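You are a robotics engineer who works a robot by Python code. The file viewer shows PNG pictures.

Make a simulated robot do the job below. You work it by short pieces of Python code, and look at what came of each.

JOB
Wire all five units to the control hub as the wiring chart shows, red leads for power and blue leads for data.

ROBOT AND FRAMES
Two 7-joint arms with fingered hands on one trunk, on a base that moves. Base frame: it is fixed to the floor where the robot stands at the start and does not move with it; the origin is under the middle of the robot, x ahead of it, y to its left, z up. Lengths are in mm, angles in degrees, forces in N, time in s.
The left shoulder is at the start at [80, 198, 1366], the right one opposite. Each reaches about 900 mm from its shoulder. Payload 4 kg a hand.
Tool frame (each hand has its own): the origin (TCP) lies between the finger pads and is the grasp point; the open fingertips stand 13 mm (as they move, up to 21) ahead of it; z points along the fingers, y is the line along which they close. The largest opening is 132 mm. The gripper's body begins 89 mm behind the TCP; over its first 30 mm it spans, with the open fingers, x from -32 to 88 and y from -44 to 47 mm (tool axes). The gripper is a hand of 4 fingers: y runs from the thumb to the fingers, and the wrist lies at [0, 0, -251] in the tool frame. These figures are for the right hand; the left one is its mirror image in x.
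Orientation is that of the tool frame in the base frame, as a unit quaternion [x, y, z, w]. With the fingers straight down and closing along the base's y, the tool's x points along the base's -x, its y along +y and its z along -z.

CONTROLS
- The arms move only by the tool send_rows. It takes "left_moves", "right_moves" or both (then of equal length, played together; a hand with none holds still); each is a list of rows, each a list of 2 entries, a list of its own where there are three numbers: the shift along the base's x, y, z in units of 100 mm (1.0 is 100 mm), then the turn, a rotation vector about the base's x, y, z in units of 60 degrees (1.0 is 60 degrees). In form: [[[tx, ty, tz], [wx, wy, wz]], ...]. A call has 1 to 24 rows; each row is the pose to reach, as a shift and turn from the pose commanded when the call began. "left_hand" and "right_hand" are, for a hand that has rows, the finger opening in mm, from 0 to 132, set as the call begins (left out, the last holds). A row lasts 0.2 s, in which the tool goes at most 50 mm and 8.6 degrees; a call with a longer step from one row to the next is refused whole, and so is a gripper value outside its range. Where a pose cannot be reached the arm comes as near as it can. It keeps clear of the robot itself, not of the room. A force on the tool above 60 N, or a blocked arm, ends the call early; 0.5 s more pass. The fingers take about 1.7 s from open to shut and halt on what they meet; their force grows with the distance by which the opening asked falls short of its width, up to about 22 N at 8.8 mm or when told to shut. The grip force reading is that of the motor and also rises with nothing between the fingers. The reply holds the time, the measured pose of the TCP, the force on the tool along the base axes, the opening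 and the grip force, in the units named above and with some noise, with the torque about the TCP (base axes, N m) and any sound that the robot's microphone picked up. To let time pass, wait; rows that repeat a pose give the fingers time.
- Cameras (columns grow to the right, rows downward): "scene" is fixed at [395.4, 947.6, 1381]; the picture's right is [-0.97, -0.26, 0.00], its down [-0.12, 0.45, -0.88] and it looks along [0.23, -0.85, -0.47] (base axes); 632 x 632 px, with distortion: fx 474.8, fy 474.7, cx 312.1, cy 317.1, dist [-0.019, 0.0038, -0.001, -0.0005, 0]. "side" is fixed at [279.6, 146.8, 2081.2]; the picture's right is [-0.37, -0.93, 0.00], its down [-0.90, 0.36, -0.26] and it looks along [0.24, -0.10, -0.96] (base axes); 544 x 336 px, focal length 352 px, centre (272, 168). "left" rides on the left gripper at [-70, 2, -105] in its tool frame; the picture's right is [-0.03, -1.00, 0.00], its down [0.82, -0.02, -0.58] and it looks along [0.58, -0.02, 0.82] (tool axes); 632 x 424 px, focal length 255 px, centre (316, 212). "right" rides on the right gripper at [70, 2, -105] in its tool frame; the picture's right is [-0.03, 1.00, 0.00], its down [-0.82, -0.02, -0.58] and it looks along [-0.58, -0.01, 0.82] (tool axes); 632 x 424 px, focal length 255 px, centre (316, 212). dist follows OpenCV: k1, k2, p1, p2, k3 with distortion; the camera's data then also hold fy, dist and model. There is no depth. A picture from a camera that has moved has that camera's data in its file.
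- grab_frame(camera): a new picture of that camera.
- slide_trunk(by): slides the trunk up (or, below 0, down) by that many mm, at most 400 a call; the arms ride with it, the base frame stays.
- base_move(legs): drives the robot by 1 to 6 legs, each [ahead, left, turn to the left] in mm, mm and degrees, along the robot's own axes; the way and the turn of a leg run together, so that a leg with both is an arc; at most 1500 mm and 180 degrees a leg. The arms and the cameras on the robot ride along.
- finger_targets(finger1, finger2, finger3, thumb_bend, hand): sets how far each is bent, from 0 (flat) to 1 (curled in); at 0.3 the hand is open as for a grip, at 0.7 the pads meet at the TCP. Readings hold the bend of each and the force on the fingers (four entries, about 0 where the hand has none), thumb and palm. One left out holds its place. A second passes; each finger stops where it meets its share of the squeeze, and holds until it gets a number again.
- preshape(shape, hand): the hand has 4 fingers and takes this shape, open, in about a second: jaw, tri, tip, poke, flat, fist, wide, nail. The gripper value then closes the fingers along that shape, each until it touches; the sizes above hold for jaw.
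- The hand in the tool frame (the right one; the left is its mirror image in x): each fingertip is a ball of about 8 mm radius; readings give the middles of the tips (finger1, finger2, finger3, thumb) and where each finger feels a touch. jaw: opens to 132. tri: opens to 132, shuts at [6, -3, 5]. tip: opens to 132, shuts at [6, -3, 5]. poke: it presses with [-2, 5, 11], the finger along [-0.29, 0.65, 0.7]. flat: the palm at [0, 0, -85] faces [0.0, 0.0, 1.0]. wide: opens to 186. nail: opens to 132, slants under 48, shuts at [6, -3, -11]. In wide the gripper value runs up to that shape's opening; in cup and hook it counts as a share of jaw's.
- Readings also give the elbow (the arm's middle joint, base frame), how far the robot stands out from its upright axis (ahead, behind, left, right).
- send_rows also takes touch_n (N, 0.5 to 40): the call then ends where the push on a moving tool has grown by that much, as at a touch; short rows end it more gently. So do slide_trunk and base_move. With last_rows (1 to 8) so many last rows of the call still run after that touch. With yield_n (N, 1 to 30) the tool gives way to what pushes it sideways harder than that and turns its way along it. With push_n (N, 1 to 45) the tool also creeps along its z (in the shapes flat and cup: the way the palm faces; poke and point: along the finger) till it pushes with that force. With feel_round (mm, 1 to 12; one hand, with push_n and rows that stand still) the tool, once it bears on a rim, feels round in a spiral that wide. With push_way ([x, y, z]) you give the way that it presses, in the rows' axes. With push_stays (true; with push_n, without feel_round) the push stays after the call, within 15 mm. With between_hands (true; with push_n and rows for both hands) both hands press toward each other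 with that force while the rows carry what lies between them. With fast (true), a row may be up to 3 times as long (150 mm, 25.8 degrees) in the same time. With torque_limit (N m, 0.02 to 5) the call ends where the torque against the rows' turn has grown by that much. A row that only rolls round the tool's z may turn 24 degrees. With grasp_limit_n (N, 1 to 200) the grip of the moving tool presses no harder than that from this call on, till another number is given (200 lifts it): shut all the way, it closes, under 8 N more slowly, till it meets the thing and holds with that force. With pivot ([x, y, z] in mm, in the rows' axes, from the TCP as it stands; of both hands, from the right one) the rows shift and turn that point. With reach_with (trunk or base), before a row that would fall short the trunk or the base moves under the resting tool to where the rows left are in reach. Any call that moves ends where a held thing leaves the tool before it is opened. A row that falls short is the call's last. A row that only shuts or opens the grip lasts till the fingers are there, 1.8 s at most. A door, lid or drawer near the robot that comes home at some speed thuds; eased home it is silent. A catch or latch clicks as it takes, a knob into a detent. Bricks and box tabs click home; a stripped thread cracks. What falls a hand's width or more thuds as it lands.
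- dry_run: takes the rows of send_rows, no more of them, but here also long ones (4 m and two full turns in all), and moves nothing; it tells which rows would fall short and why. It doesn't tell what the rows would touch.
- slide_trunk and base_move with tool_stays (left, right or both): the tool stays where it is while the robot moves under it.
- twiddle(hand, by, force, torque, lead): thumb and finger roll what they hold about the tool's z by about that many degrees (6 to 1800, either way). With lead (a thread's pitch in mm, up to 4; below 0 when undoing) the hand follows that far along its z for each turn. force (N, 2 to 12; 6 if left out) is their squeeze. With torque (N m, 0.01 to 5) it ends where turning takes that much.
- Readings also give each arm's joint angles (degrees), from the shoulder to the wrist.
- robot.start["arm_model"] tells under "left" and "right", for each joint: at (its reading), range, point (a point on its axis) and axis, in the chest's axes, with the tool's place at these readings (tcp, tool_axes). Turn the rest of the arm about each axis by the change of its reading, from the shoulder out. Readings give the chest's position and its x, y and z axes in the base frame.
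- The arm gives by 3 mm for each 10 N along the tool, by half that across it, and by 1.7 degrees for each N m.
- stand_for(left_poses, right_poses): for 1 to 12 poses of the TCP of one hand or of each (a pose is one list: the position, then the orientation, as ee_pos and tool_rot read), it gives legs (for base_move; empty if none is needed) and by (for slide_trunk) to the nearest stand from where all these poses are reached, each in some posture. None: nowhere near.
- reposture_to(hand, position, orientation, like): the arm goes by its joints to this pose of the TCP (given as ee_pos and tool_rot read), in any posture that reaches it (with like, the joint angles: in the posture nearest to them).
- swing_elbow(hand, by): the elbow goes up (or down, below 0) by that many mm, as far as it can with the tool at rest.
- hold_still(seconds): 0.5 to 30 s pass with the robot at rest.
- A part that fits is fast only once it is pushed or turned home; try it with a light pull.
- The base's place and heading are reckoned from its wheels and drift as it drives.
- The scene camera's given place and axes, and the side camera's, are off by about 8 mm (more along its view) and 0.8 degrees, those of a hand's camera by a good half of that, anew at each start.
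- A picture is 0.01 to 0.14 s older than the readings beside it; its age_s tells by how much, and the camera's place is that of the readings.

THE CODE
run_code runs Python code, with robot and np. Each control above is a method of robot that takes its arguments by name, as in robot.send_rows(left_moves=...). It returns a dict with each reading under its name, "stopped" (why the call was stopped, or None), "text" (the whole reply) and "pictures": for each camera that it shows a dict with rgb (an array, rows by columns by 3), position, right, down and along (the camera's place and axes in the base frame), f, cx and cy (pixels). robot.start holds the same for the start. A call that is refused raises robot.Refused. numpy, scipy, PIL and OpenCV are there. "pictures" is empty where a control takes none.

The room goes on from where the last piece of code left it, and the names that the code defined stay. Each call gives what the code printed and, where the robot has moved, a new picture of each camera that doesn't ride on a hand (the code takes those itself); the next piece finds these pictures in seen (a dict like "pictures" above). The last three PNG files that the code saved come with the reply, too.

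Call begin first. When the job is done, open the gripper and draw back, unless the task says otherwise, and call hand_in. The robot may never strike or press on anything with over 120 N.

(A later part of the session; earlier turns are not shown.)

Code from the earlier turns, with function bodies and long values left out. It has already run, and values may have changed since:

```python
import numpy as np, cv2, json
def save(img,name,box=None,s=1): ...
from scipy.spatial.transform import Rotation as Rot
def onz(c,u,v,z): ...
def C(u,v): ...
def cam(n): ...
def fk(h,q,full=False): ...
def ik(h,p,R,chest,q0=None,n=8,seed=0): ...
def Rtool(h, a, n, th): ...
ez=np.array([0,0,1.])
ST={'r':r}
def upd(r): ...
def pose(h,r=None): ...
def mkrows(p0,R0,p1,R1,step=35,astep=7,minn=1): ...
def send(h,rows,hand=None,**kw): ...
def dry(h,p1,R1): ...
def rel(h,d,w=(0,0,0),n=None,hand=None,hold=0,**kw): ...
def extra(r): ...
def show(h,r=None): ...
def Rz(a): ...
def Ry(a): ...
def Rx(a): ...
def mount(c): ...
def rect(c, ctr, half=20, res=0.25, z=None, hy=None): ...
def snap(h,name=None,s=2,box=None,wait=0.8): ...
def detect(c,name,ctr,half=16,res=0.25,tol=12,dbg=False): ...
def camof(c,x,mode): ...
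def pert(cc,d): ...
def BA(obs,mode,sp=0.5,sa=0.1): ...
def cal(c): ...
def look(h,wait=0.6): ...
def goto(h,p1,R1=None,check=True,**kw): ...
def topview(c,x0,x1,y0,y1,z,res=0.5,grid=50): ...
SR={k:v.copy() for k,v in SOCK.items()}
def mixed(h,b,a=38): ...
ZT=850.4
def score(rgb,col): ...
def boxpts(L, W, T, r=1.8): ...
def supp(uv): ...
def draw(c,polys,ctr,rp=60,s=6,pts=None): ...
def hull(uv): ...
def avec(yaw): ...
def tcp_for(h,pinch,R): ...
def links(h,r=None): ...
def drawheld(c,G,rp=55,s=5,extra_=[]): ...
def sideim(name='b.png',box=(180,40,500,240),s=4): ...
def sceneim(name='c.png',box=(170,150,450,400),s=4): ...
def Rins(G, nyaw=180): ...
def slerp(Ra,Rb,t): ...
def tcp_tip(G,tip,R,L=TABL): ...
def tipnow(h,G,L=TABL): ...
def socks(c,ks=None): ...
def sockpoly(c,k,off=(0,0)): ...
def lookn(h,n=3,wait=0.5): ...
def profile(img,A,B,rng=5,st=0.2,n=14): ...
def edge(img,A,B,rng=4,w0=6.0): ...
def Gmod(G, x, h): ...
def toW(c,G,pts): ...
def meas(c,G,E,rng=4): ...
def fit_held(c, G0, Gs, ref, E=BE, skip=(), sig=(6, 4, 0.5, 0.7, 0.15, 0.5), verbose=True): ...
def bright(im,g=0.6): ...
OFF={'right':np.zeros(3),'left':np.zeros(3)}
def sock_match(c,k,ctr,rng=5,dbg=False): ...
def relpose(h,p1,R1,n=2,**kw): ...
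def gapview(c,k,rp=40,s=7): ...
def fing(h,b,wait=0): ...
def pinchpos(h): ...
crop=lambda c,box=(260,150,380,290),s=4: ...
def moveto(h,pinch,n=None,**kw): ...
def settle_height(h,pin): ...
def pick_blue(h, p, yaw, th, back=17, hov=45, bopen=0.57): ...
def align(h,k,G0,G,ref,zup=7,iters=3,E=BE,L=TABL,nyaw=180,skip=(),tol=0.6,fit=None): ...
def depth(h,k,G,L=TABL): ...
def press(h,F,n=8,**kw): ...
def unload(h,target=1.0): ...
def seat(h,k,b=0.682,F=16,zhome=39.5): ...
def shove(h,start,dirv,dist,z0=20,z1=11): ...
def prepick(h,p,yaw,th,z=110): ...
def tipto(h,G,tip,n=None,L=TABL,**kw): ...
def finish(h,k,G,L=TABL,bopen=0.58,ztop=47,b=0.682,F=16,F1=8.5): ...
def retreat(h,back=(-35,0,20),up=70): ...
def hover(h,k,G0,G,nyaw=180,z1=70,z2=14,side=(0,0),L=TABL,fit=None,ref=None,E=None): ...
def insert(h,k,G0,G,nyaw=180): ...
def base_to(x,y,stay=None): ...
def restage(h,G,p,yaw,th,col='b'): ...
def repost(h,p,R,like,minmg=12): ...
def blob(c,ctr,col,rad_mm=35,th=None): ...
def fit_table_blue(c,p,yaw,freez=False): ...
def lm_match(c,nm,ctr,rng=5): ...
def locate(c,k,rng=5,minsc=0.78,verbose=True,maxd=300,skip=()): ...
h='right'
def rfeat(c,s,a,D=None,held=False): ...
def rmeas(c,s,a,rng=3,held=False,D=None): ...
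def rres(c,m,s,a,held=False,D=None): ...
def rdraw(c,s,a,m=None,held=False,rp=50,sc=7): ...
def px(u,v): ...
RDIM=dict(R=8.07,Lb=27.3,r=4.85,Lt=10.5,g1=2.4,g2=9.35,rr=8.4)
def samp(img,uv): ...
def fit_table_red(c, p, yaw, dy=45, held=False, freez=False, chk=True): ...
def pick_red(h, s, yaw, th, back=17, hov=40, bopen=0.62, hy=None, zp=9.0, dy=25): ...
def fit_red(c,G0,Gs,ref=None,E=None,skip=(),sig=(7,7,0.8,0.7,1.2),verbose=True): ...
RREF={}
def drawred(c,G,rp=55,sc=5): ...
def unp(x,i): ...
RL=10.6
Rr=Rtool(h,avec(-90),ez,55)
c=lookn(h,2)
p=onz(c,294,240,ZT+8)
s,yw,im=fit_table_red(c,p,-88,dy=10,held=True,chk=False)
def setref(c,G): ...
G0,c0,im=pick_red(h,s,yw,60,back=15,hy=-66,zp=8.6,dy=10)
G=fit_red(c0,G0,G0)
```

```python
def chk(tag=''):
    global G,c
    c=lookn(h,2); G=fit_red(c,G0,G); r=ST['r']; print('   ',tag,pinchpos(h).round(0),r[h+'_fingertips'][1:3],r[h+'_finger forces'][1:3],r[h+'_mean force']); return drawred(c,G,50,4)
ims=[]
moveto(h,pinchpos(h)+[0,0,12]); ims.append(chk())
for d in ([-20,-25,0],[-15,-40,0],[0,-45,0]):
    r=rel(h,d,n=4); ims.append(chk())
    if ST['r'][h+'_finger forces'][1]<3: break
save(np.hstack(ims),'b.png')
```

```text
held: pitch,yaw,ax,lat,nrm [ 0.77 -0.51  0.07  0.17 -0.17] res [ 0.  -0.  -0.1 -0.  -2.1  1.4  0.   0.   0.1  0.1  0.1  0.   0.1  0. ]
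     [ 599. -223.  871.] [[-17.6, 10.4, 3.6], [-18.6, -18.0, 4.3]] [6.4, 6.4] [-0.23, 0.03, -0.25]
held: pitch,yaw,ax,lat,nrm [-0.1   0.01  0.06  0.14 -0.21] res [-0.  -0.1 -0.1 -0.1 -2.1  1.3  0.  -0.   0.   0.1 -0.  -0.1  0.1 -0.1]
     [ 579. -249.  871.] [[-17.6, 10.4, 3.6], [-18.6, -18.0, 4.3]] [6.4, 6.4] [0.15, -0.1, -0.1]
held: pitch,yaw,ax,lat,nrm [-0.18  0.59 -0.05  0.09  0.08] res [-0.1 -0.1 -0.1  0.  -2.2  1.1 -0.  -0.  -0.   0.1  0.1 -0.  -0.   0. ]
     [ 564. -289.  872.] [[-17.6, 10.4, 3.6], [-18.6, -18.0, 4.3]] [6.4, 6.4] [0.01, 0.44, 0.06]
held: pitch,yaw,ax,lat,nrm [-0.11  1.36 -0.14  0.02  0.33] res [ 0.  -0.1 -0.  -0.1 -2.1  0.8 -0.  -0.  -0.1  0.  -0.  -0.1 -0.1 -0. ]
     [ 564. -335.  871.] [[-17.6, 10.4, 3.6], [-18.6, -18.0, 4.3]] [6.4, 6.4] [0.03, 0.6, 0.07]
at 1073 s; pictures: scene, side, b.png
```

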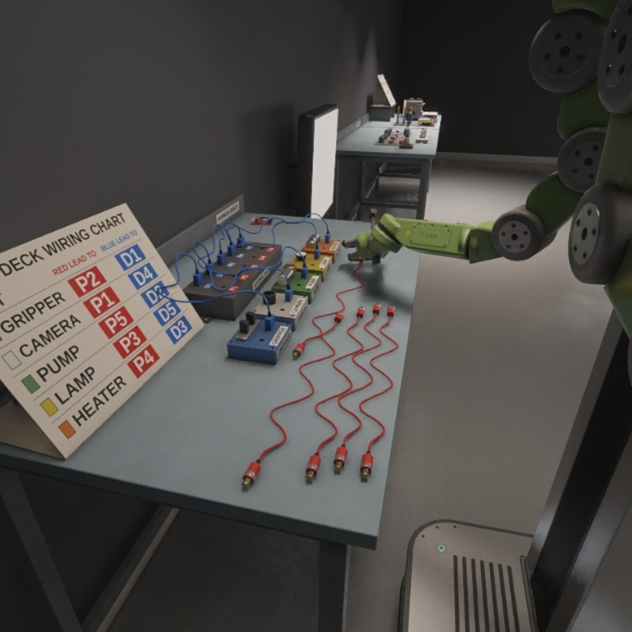

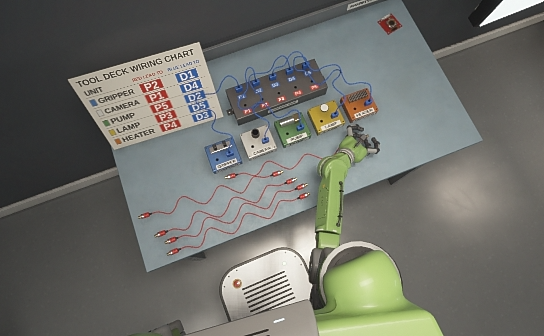

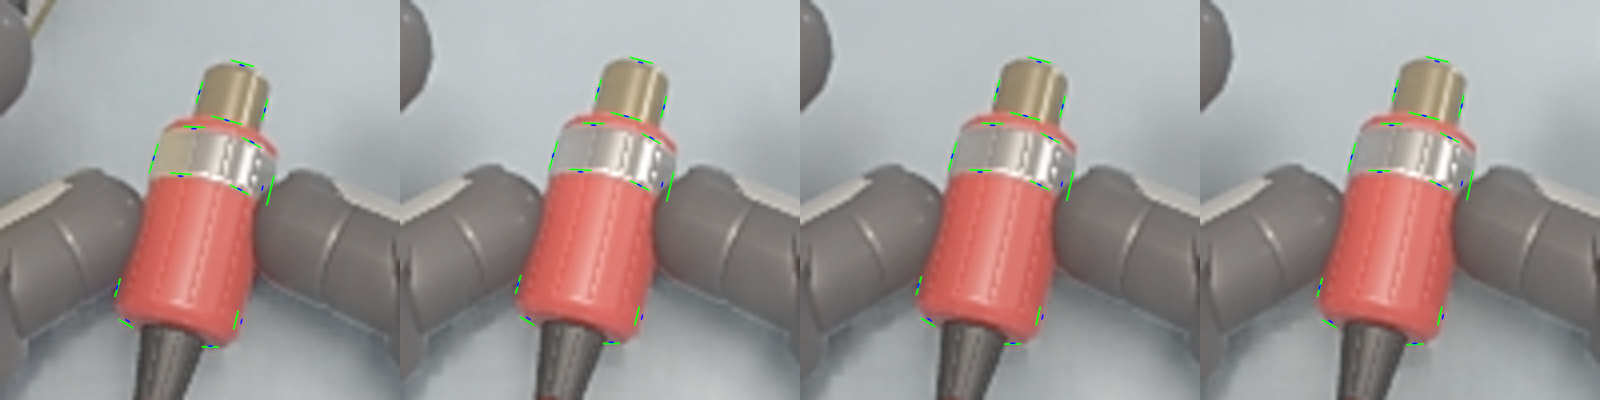

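```python
moveto(h,pinchpos(h)+[0,0,10])
base_to(120,-40,stay='right'); ims=[chk()]; show(h)
for d in ([0,-55,-5],[0,-55,0],[0,-55,0]):
    r=rel(h,d,n=5); ims.append(chk())
    if ST['r'][h+'_finger forces'][1]<3: break
save(np.hstack(ims),'a.png'); sideim(box=(120,40,440,280),s=4)
```

```text
base [123.1, -34.9, -0.3] None []
held: pitch,yaw,ax,lat,nrm [ 0.82  2.82  0.08  0.24 -0.06] res [ 0.   0.  -0.  -0.1 -1.7  1.  -0.  -0.  -0.2  0.   0.  -0.1 -0.1 -0. ]
     [ 562. -331.  881.] [[-17.6, 10.4, 3.6], [-18.6, -18.0, 4.3]] [6.4, 6.4] [0.09, 0.18, -0.01]
right [564.0, -335.4, 899.1] F [0.5, 0.9, -0.1] open 38.8 ff [0.1, 6.4, 6.4, 0.0, 0.0, 0.0] q [-19.4, -31.5, 48.2, 67.4, 89.1, 99.6, -27.8] elb [190.0, -235.2, 1091.9] []
held: pitch,yaw,ax,lat,nrm [ 0.49  3.55 -0.09  0.14  0.34] res [-0.1 -0.1 -0.  -0.  -1.8  0.7 -0.  -0.  -0.2 -0.1 -0.  -0.2 -0.1 -0. ]
     [ 561. -386.  876.] [[-17.6, 10.4, 3.6], [-18.6, -18.0, 4.3]] [6.3, 6.4] [0.21, -0.05, -0.35]
held: pitch,yaw,ax,lat,nrm [ 0.32  4.08 -0.25  0.09  0.69] res [-0.1 -0.1 -0.  -0.  -0.   0.4  0.  -0.  -0.1 -0.1 -0.1 -0.2 -0.1 -0.1]
     [ 562. -440.  875.] [[-17.6, 10.4, 3.6], [-18.6, -18.0, 4.3]] [6.4, 6.4] [0.0, 0.14, -0.02]
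held: pitch,yaw,ax,lat,nrm [ 0.39  4.58 -0.29  0.09  0.8 ] res [-0.1 -0.1 -0.  -0.   0.   0.4  0.   0.  -0.1 -0.2 -0.1 -0.2 -0.1 -0.1]
     [ 563. -495.  875.] [[-17.6, 10.4, 3.6], [-18.6, -18.0, 4.3]] [6.4, 6.4] [0.12, 0.09, -0.14]
at 1087 s; pictures: scene, side, a.png, b.png
```

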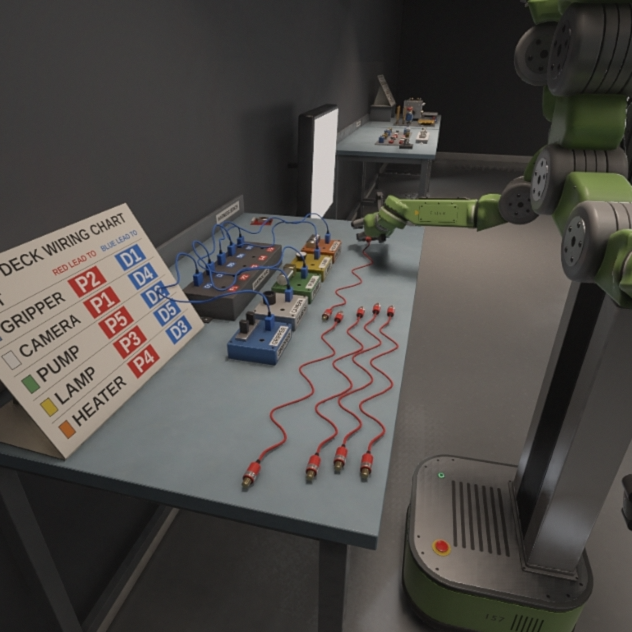

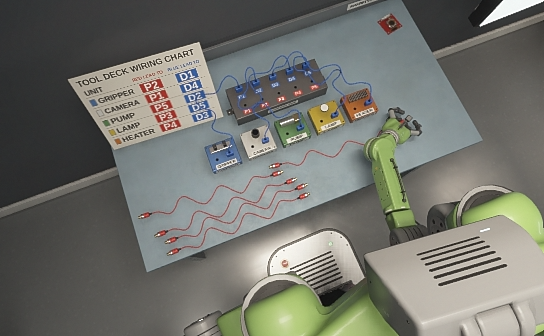

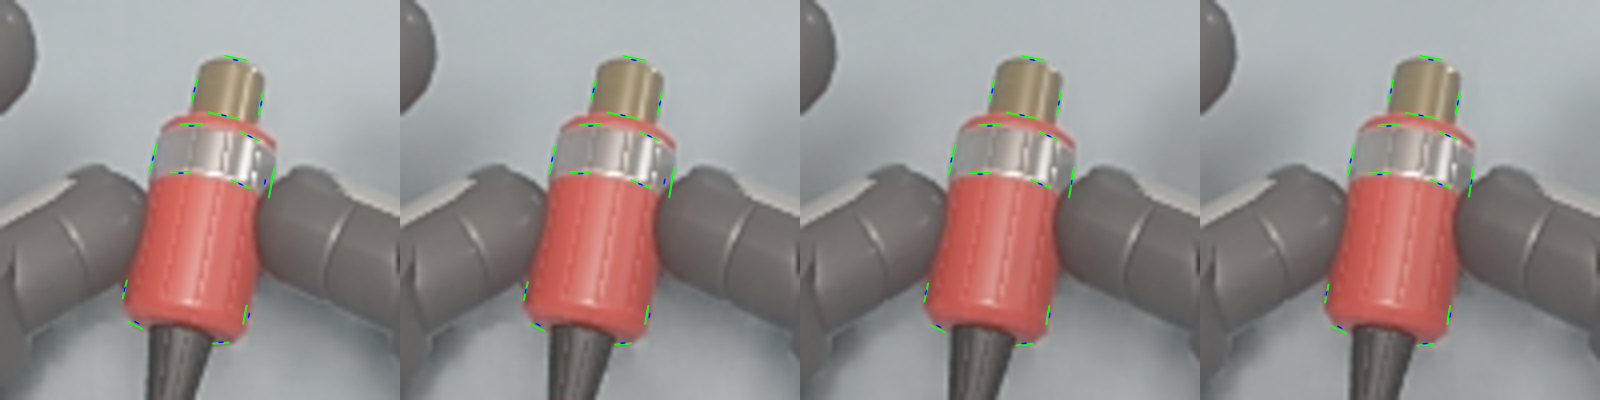

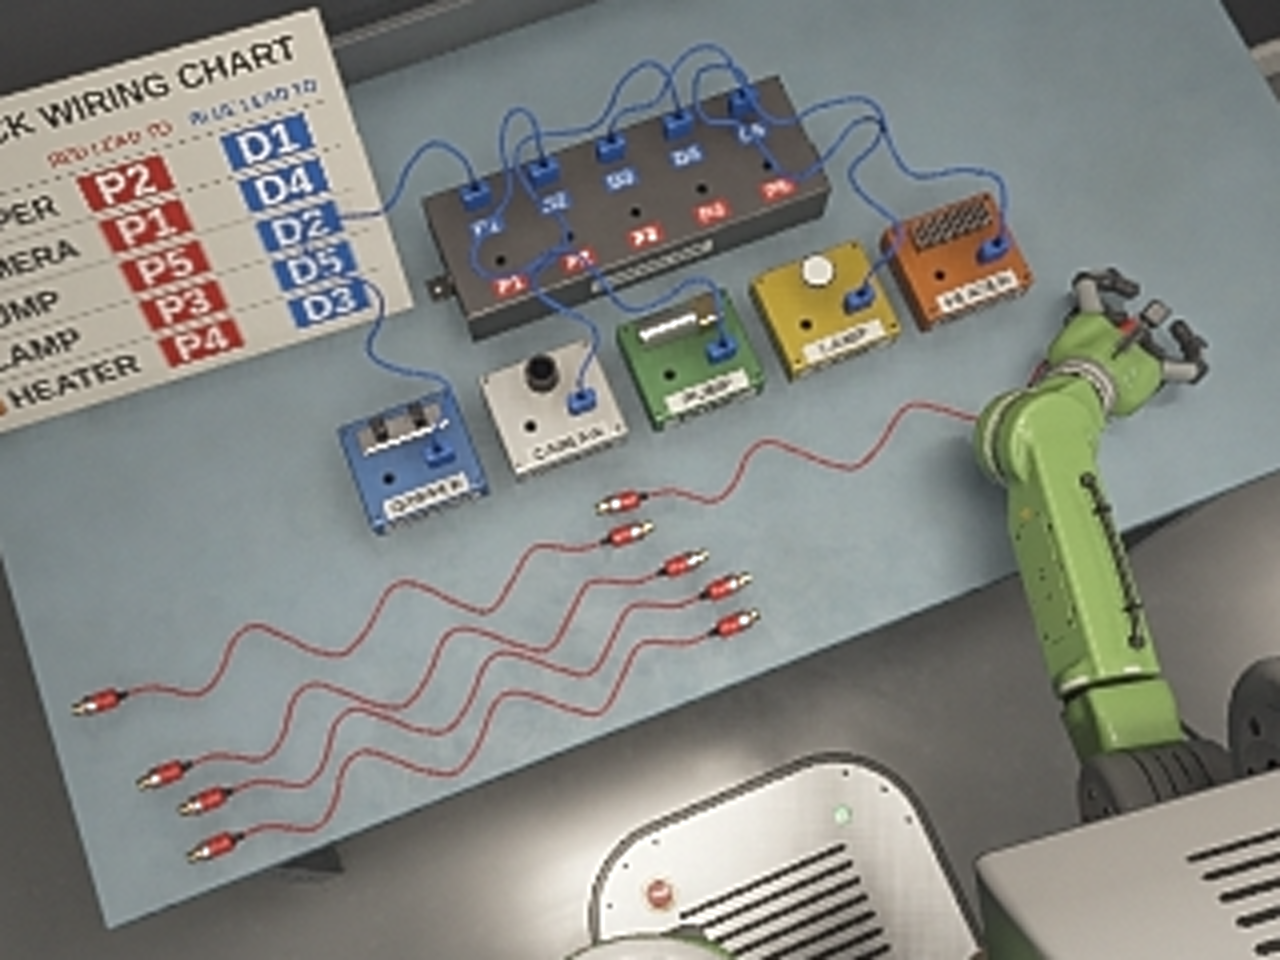

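```python
Rr=Rtool(h,avec(-85),ez,60)
goto(h,tcp_for(h,[490,-510,ZT+24],Rr),Rr,step=12); chk()
goto(h,tcp_for(h,[485,-615,ZT+24],Rr),Rr,step=12); chk()
goto(h,tcp_for(h,[490,-600,ZT+18],Rr),Rr,step=12); chk()
sideim(box=(180,40,500,280),s=4); show(h)
```

```text
held: pitch,yaw,ax,lat,nrm [ 0.59  4.91 -0.14  0.11  0.61] res [-0.1 -0.1 -0.1  0.1  0.1  0.4  0.   0.1 -0.1 -0.4 -0.1 -0.3 -0.  -0.1]
     [ 489. -510.  876.] [[-17.6, 10.4, 3.6], [-18.6, -18.0, 4.3]] [6.5, 6.5] [-0.32, -0.04, -0.4]
held: pitch,yaw,ax,lat,nrm [ 1.43  5.45 -0.23  0.08  0.93] res [-0.1 -0.1 -0.   0.  -0.   0.2 -0.   0.2 -0.2 -0.3 -0.2 -0.2 -0.  -0.1]
     [ 486. -616.  875.] [[-17.6, 10.4, 3.6], [-18.6, -18.0, 4.3]] [6.3, 6.4] [0.22, -0.34, 0.06]
held: pitch,yaw,ax,lat,nrm [ 0.76  5.57 -0.28  0.09  0.95] res [-0.1 -0.  -0.1  0.   0.   0.3 -0.   0.2 -0.1 -0.3 -0.2 -0.3 -0.  -0.1]
     [ 489. -600.  868.] [[-17.6, 10.4, 3.6], [-18.6, -18.0, 4.3]] [6.4, 6.4] [-0.13, 0.06, -0.61]
right [489.9, -605.1, 885.7] F [0.4, -0.3, -1.0] open 38.8 ff [0.0, 6.4, 6.4, 0.0, 0.1, 0.0] q [29.4, -25.0, 43.1, 64.8, 103.6, 66.5, -30.4] elb [211.0, -240.1, 1086.9] []
at 1093 s; pictures: scene, side, b.png
```

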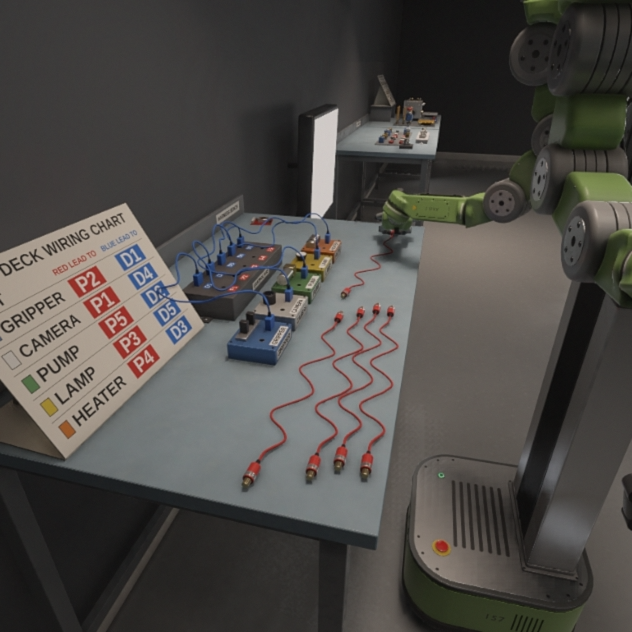

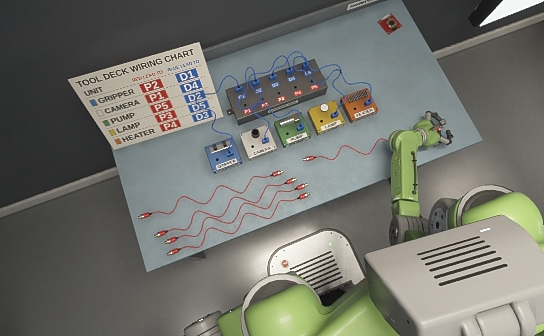

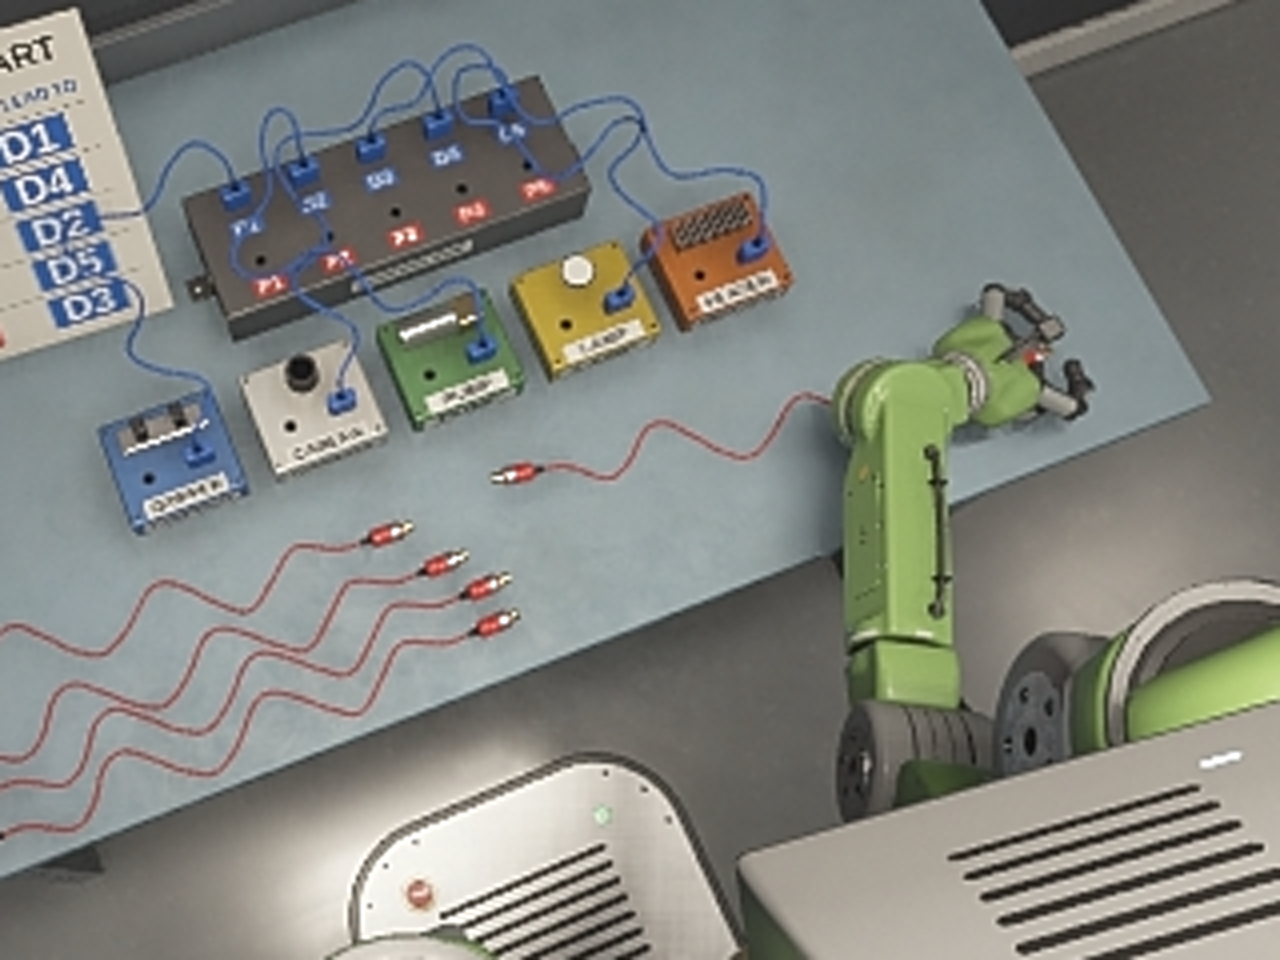

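```python
def laydown(h,G,bopen=0.6,up=30):
    p,R=pose(h); s=p+R@G[0]; a=R@G[1][:,0]
    r=moveto(h,pinchpos(h)+[0,0,ZT+8.3-(s-14*a)[2]],touch_n=2); p,R=pose(h); s=p+R@G[0]
    fing(h,0.66); fing(h,bopen); moveto(h,pinchpos(h)+[0,0,up]); return s,np.degrees(np.arctan2(a[1],a[0]))
s,yw=laydown(h,G); print(s,yw)
c=lookn(h,2); s,yw,im=fit_table_red(c,s-18*avec(yw),yw,dy=30,held=True)
G0,c0,im=pick_red(h,s,yw,63,back=17,zp=8.8,dy=10,hov=25)
setref(c0,G0); G=fit_red(c0,G0,G0)
save(bright(im),'b.png'); show(h)
```

```text
STOPPED stopped in row 2 (right hand): the held thing left the tool; the commanded pose is now the measured one
[ 493.03 -611.75  859.81] -94.30626639338277
red [ 491.46 -611.61  858.4 ] yaw -96.7 med 0.07 bad 0
red [ 491.15 -611.16  858.4 ] yaw -96.5 med 0.07 bad 0
red [ 490.19 -612.21  858.4 ] yaw -96.7 med 0.11 bad 0
pinch height 8.8 ff [0.0, 0.0] off xy [ 2.56 -0.54]
red [ 492.65 -611.4   858.39] yaw -96.6 med 0.1 bad 1
grip [6.9, 6.9] [[-17.0, 14.1, 4.6], [-18.6, -13.2, 4.3]] [-0.11, -0.15, 0.37]
red [ 492.85 -610.63  858.4 ] yaw -96.0 med 0.11 bad 2
pinch in plug frame [-15.29  -0.15   1.21]
ref {'tip': 0.9, 'sh': -0.3, 'g2l': 0.1, 'g1l': 0.1, 'rearl': 0.1, 'g2r': -0.1, 'g1r': -0.0, 'rearr': -0.1}
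held: pitch,yaw,ax,lat,nrm [-0.07  0.02 -0.08 -0.    0.17] res [ 0.1 -0.1 -0.1 -0.1  0.1  0.9  0.   0.   0.   0.   0.1 -0.  -0.  -0.1]
right [494.4, -599.5, 877.5] F [1.1, 0.3, -0.3] open 39.0 ff [0.1, 6.9, 6.9, 0.1, 0.1, 0.0] q [23.8, -14.5, 38.3, 55.3, 91.1, 82.8, -21.9] elb [249.5, -257.8, 1084.0] []
at 1107 s; pictures: scene, side, b.png
```

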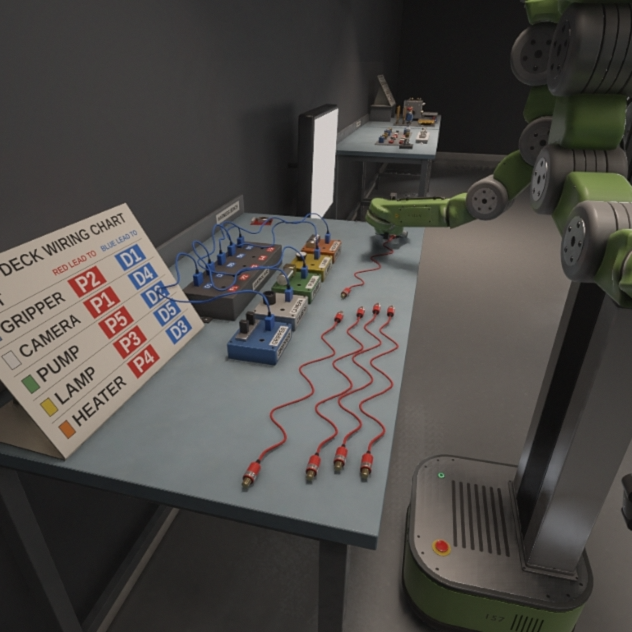

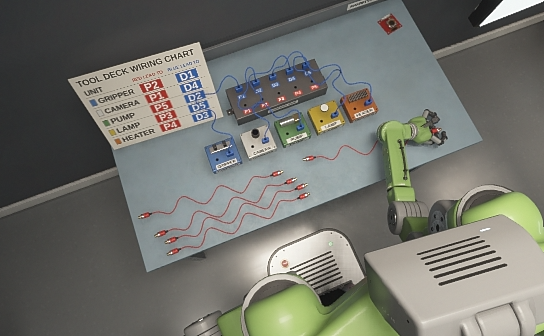

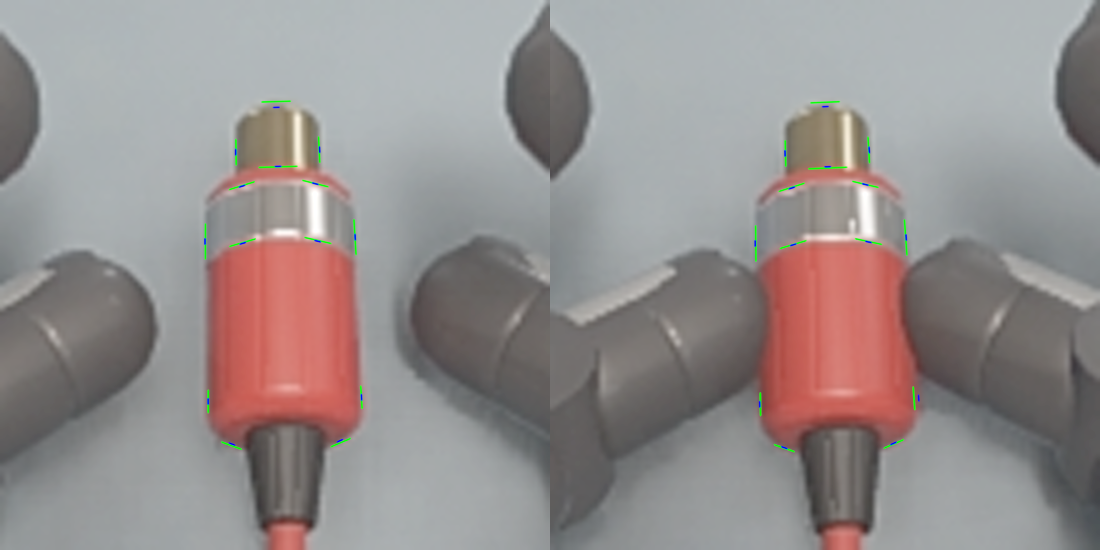

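```python
def Rhalf(R0,R1,t=0.5): return Rot.from_rotvec(t*Rot.from_matrix(R1@R0.T).as_rotvec()).as_matrix()@R0
ims=[]
moveto(h,pinchpos(h)+[0,8,22]); Ri=Rins(G,148); Rm=Rhalf(pose(h)[1],Ri)
goto(h,tcp_for(h,[520,-490,ZT+50],Rm),Rm,step=20); ims.append(chk())
goto(h,tcp_tip(G,[580,-380,ZT+55],Ri,RL),Ri,step=20); ims.append(chk()); show(h)
sp,sy,ob=locate(c,'heatP',rng=12)
save(np.hstack(ims),'b.png'); save(bright(c['rgb']),'a.png',s=2)
```

```text
held: pitch,yaw,ax,lat,nrm [ 4.77  0.22  0.17 -0.24 -0.4 ] res [ 0.3  1.1  0.1 -0.   0.1 -0.2 -0.   0.3  0.1 -0.3  0.1  0.2 -0.1  0.1]
     [ 522. -492.  901.] [[-17.0, 14.1, 4.6], [-18.6, -13.2, 4.3]] [6.8, 6.8] [0.1, 0.12, 0.24]
held: pitch,yaw,ax,lat,nrm [ 4.55  1.73 -0.24 -0.01  0.45] res [ 0.9  0.5  0.1  0.1  0.2 -0.4 -0.   0.2  0.  -0.4 -0.  -0.1  0.3  0.1]
     [ 580. -380.  931.] [[-17.0, 14.1, 4.6], [-18.6, -13.2, 4.3]] [6.9, 6.9] [-0.05, -0.45, -0.1]
right [564.7, -370.3, 927.1] F [0.4, 0.0, -1.0] open 39.0 ff [0.0, 6.9, 6.9, 0.0, 0.0, 0.0] q [16.4, -26.9, 35.0, 103.2, 141.9, 102.8, 72.2] elb [180.4, -231.1, 1073.7] []
sock heatP off [ -3.92 -10.98  -0.67  -1.03] lampL1:0.88 res 0.1
at 1114 s; pictures: scene, side, b.png, a.png
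```

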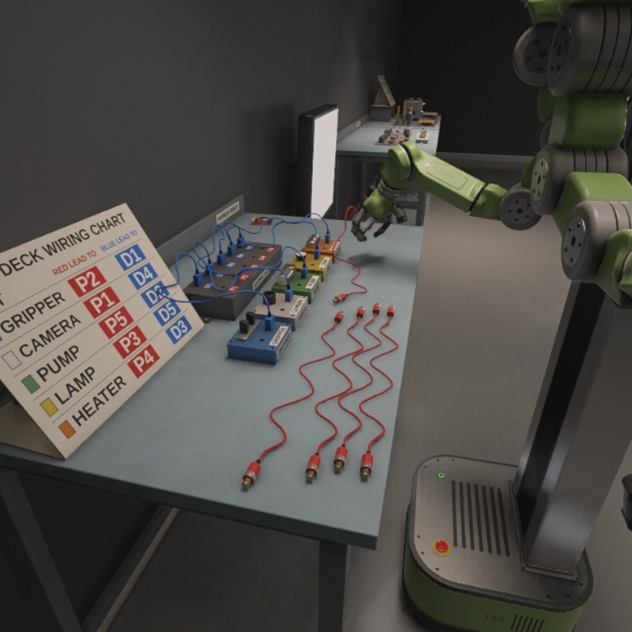

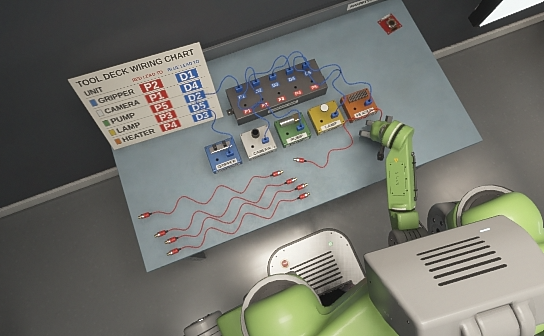

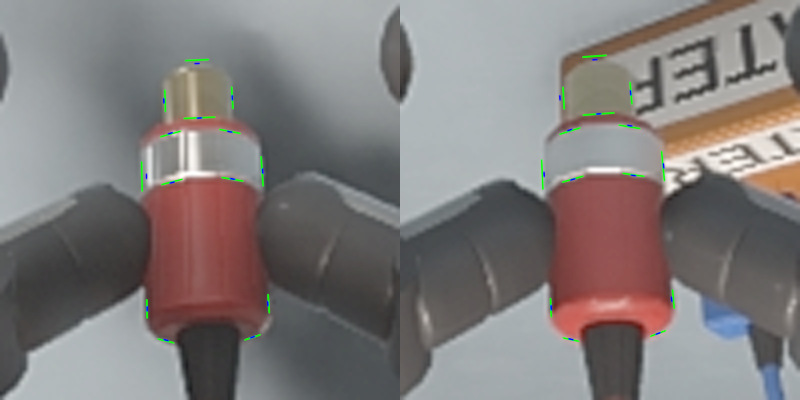

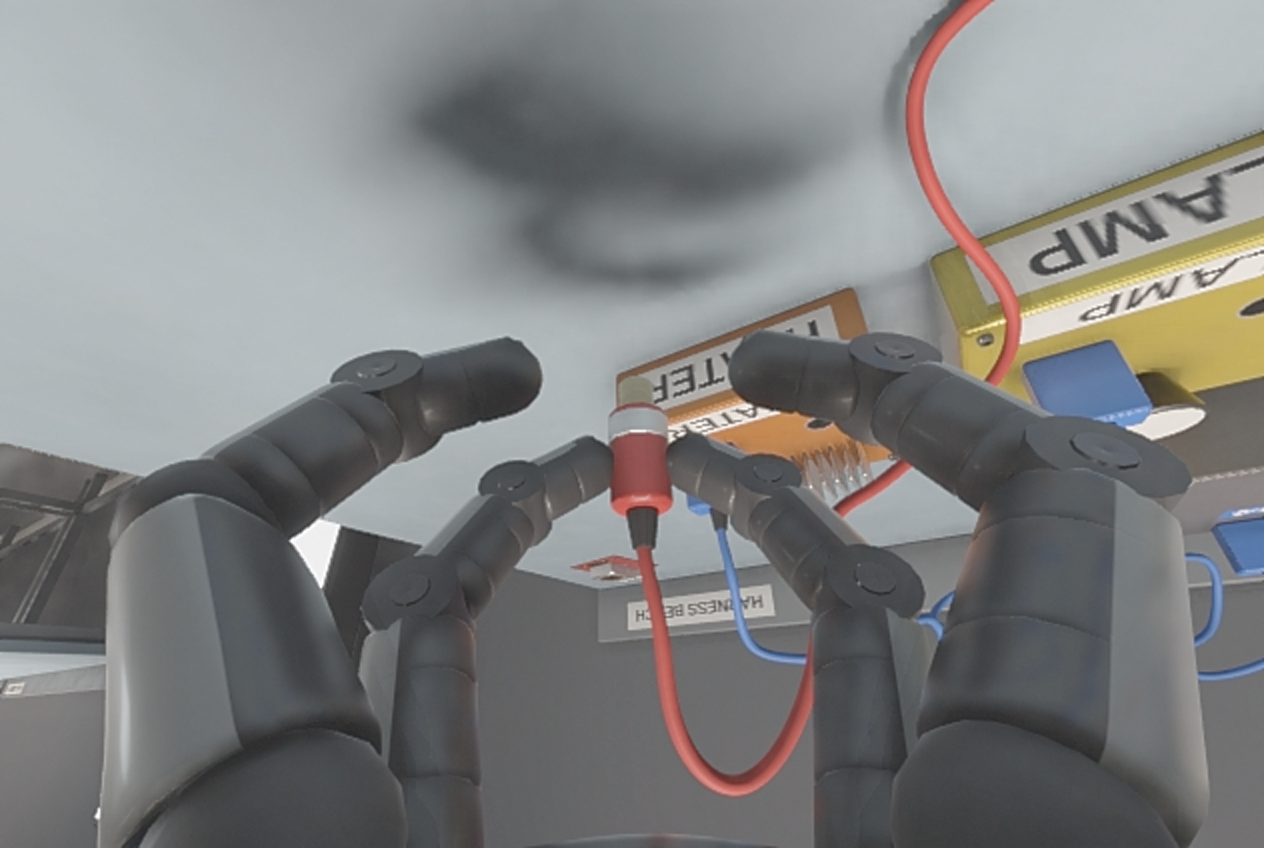

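```python
Ri=Rins(G,148)
k='heatP'; g=SR[k]+[-2,-11,0]
goto(h,tcp_tip(G,g+[-55,12,40],Ri,RL),Ri,step=15); chk()
sp,sy,ob=locate(c,k,rng=12); OFF[h]=sp-SR[k]
goto(h,tcp_tip(G,sp+[0,0,22],Ri,RL),Ri,step=12); im=chk()
sp,sy,ob=locate(c,k,rng=8); print(tipnow(h,G,RL)-sp)
save(bright(c['rgb']),'a.png',s=2); sceneim(box=(260,170,380,310),s=7)
```

```text
held: pitch,yaw,ax,lat,nrm [ 3.06  1.06 -0.53 -0.06  0.85] res [ 0.5 -0.3  0.2 -0.7  0.2 -0.3  0.1  0.1  0.1 -0.6  0.1 -0.   0.5  0.2]
     [ 625. -335.  952.] [[-17.0, 14.1, 4.6], [-18.6, -13.2, 4.3]] [6.9, 6.9] [-0.02, 0.08, 0.03]
sock heatP off [-5.57 -9.58  0.57 -1.07] lampP:0.92 P4:0.89 heatP:0.94 heatL0:0.86 res 0.6
held: pitch,yaw,ax,lat,nrm [ 3.88  0.41 -0.45 -0.13  0.84] res [ 0.8 -0.1  0.3 -0.2  1.8 -0.2  0.1  0.1  0.  -0.6 -0.1 -0.1  0.4  0. ]
     [ 678. -347.  934.] [[-17.0, 14.1, 4.6], [-18.6, -13.2, 4.3]] [6.8, 6.8] [-0.26, 0.01, -0.23]
sock heatP off [-5.63 -9.9   0.6  -1.08] heatP:0.95 heatL1:0.86 res 0.1
[ 0.99  0.71 22.18]
at 1118 s; pictures: scene, side, a.png, c.png
```

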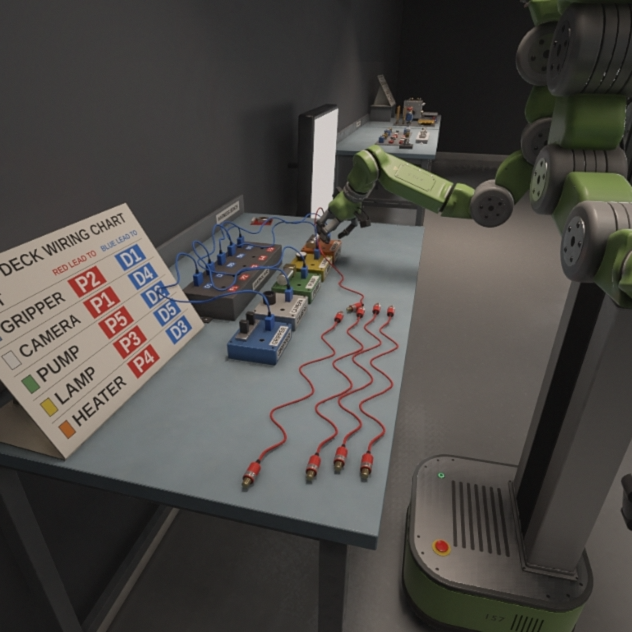

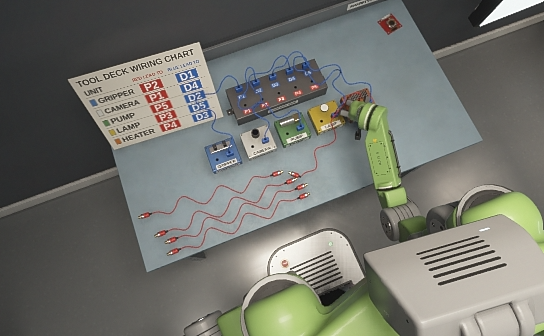

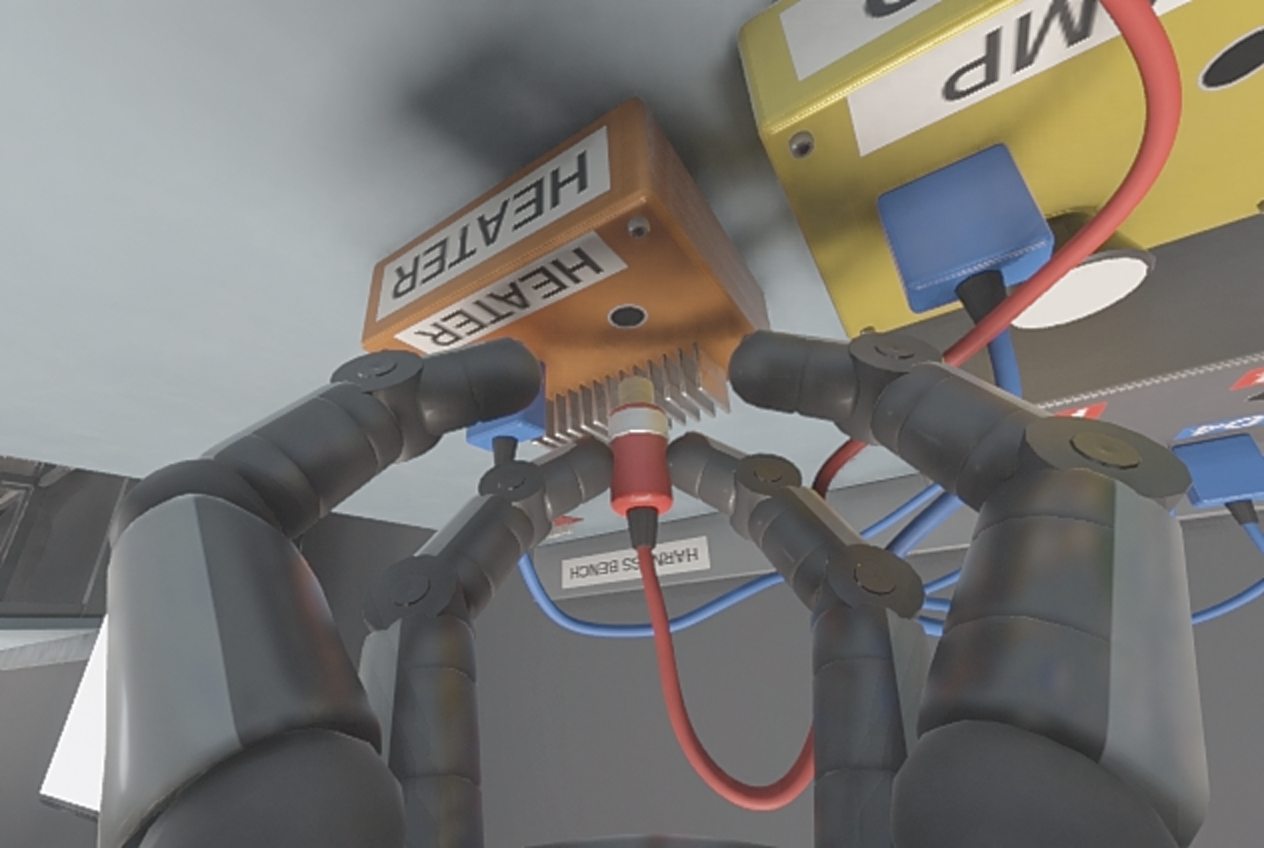

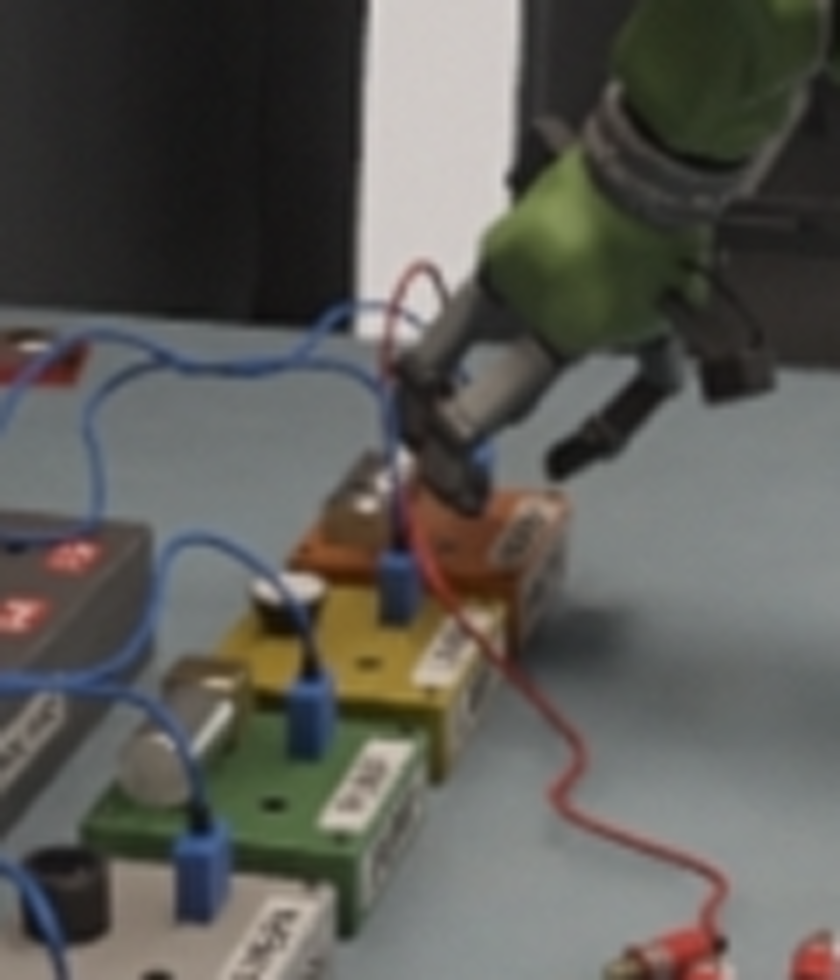

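```python
OFF[h]=sp-SR[k]
G,c,sp=align(h,k,G0,G,None,zup=5,iters=2,tol=0.8,L=RL,nyaw=148,fit=fit_red); im1=drawred(c,G,50,5)
press(h,4,n=12); e,c,sp=depth(h,k,G,RL); G1=fit_red(c,G0,G); im2=drawred(c,G1,50,5); save(np.hstack([im1,im2]),'b.png'); show(h)
```

```text
held: pitch,yaw,ax,lat,nrm [ 3.81  0.37 -0.45 -0.13  0.83] res [ 0.9 -0.1  0.3 -0.2  1.7 -0.2  0.   0.1  0.1 -0.6 -0.1 -0.1  0.4  0. ]
  err [ 0.93  0.72 22.22] angle 2.01 n ['heatP', 'heatL1']
held: pitch,yaw,ax,lat,nrm [ 4.96  0.6  -0.35 -0.1   0.92] res [-0.2  0.   0.2  0.4  0.  -0.3 -0.   0.   0.1 -0.4 -0.1 -0.1  0.3  0.1]
  err [ 0.06 -0.32  4.38] angle 1.16 n ['heatP']
  press 4 None []
  tip-sock [ 0.37 -0.84 -2.53] F [-0.42, 0.23, 4.01] ff [0.0, 7.6, 7.4, 0.0, 0.0, 0.0] n 0
held: pitch,yaw,ax,lat,nrm [ 6.83 -0.14 -1.2  -0.05  2.25] res [ 0.1  0.   0.2 -0.1 -0.1 -0.2 -0.1  0.3 -0.  -0.1 -0.   0.   0.1  0.2]
right [663.6, -339.0, 904.4] F [0.0, -0.5, 3.1] open 39.0 ff [0.0, 7.6, 7.4, 0.0, 0.0, 0.0] q [6.3, -10.7, 28.3, 88.4, 139.7, 93.0, 88.2] elb [251.5, -240.1, 1071.6] []
at 1123 s; pictures: scene, side, b.png
```

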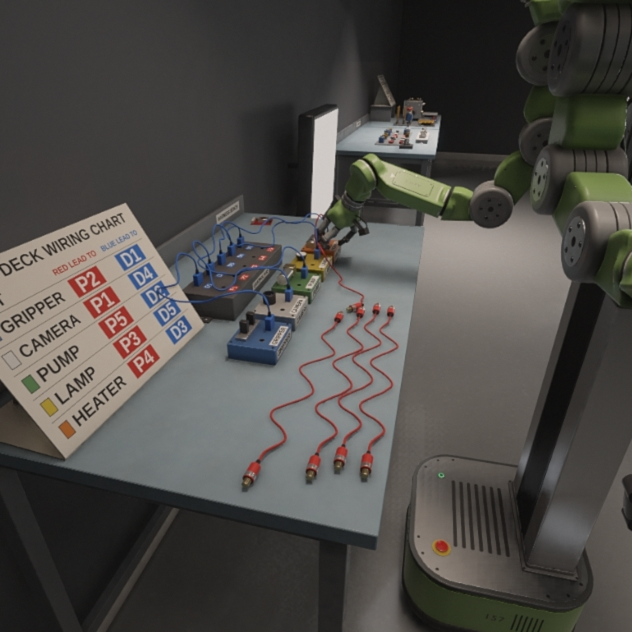

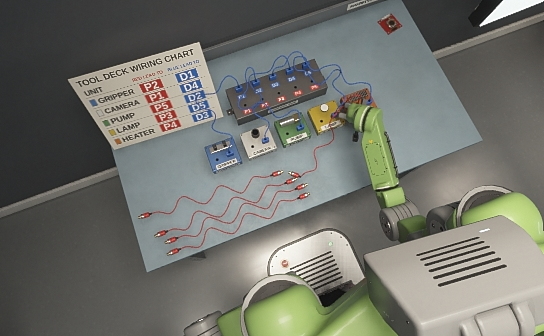

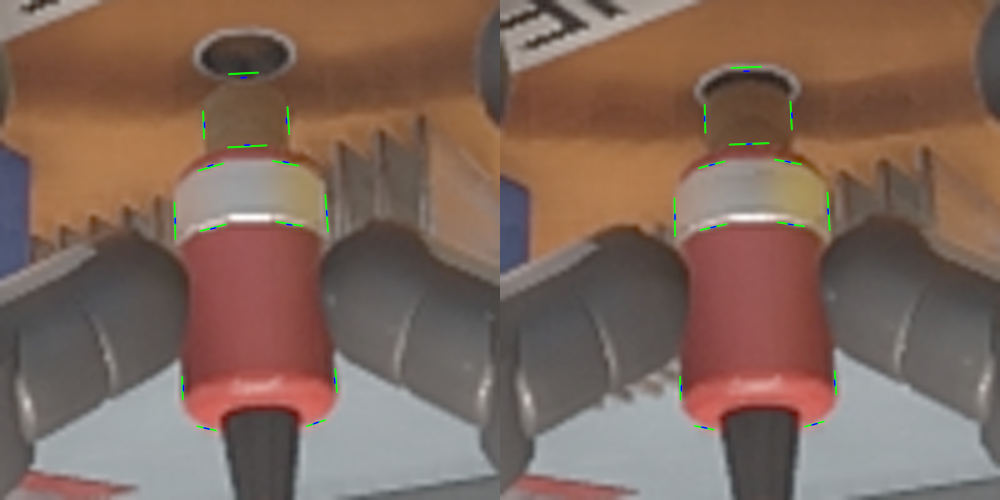

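```python
press(h,7,n=7); e,c,sp=depth(h,k,G,RL); G1=fit_red(c,G0,G,skip=('tip',)); print(tipnow(h,G1,RL)-sp); save(np.hstack([drawred(c,G1,50,7),bright(draw(c,[],sp+[0,0,6],50,7))]),'b.png'); show(h)
```

```text
press 7 None []
  tip-sock [-0.32 -0.51 -1.44] F [-0.67, 0.66, 7.05] ff [0.0, 8.6, 8.3, 0.1, 0.1, 0.0] n 0
held: pitch,yaw,ax,lat,nrm [ 4.82 -0.02 -1.66 -0.04  1.85] res [ 0.1 -0.   0.1  1.   0.1 -0.2 -0.   0.1 -0.2  0.  -0.   0.1  0.2]
[-0.92  0.14 -0.12]
right [662.9, -338.5, 905.4] F [-0.6, 0.9, 6.3] open 39.0 ff [0.0, 8.6, 8.3, 0.1, 0.1, 0.0] q [6.2, -10.8, 28.1, 88.5, 139.8, 92.4, 88.6] elb [251.1, -241.9, 1070.3] []
at 1125 s; pictures: scene, side, b.png
```

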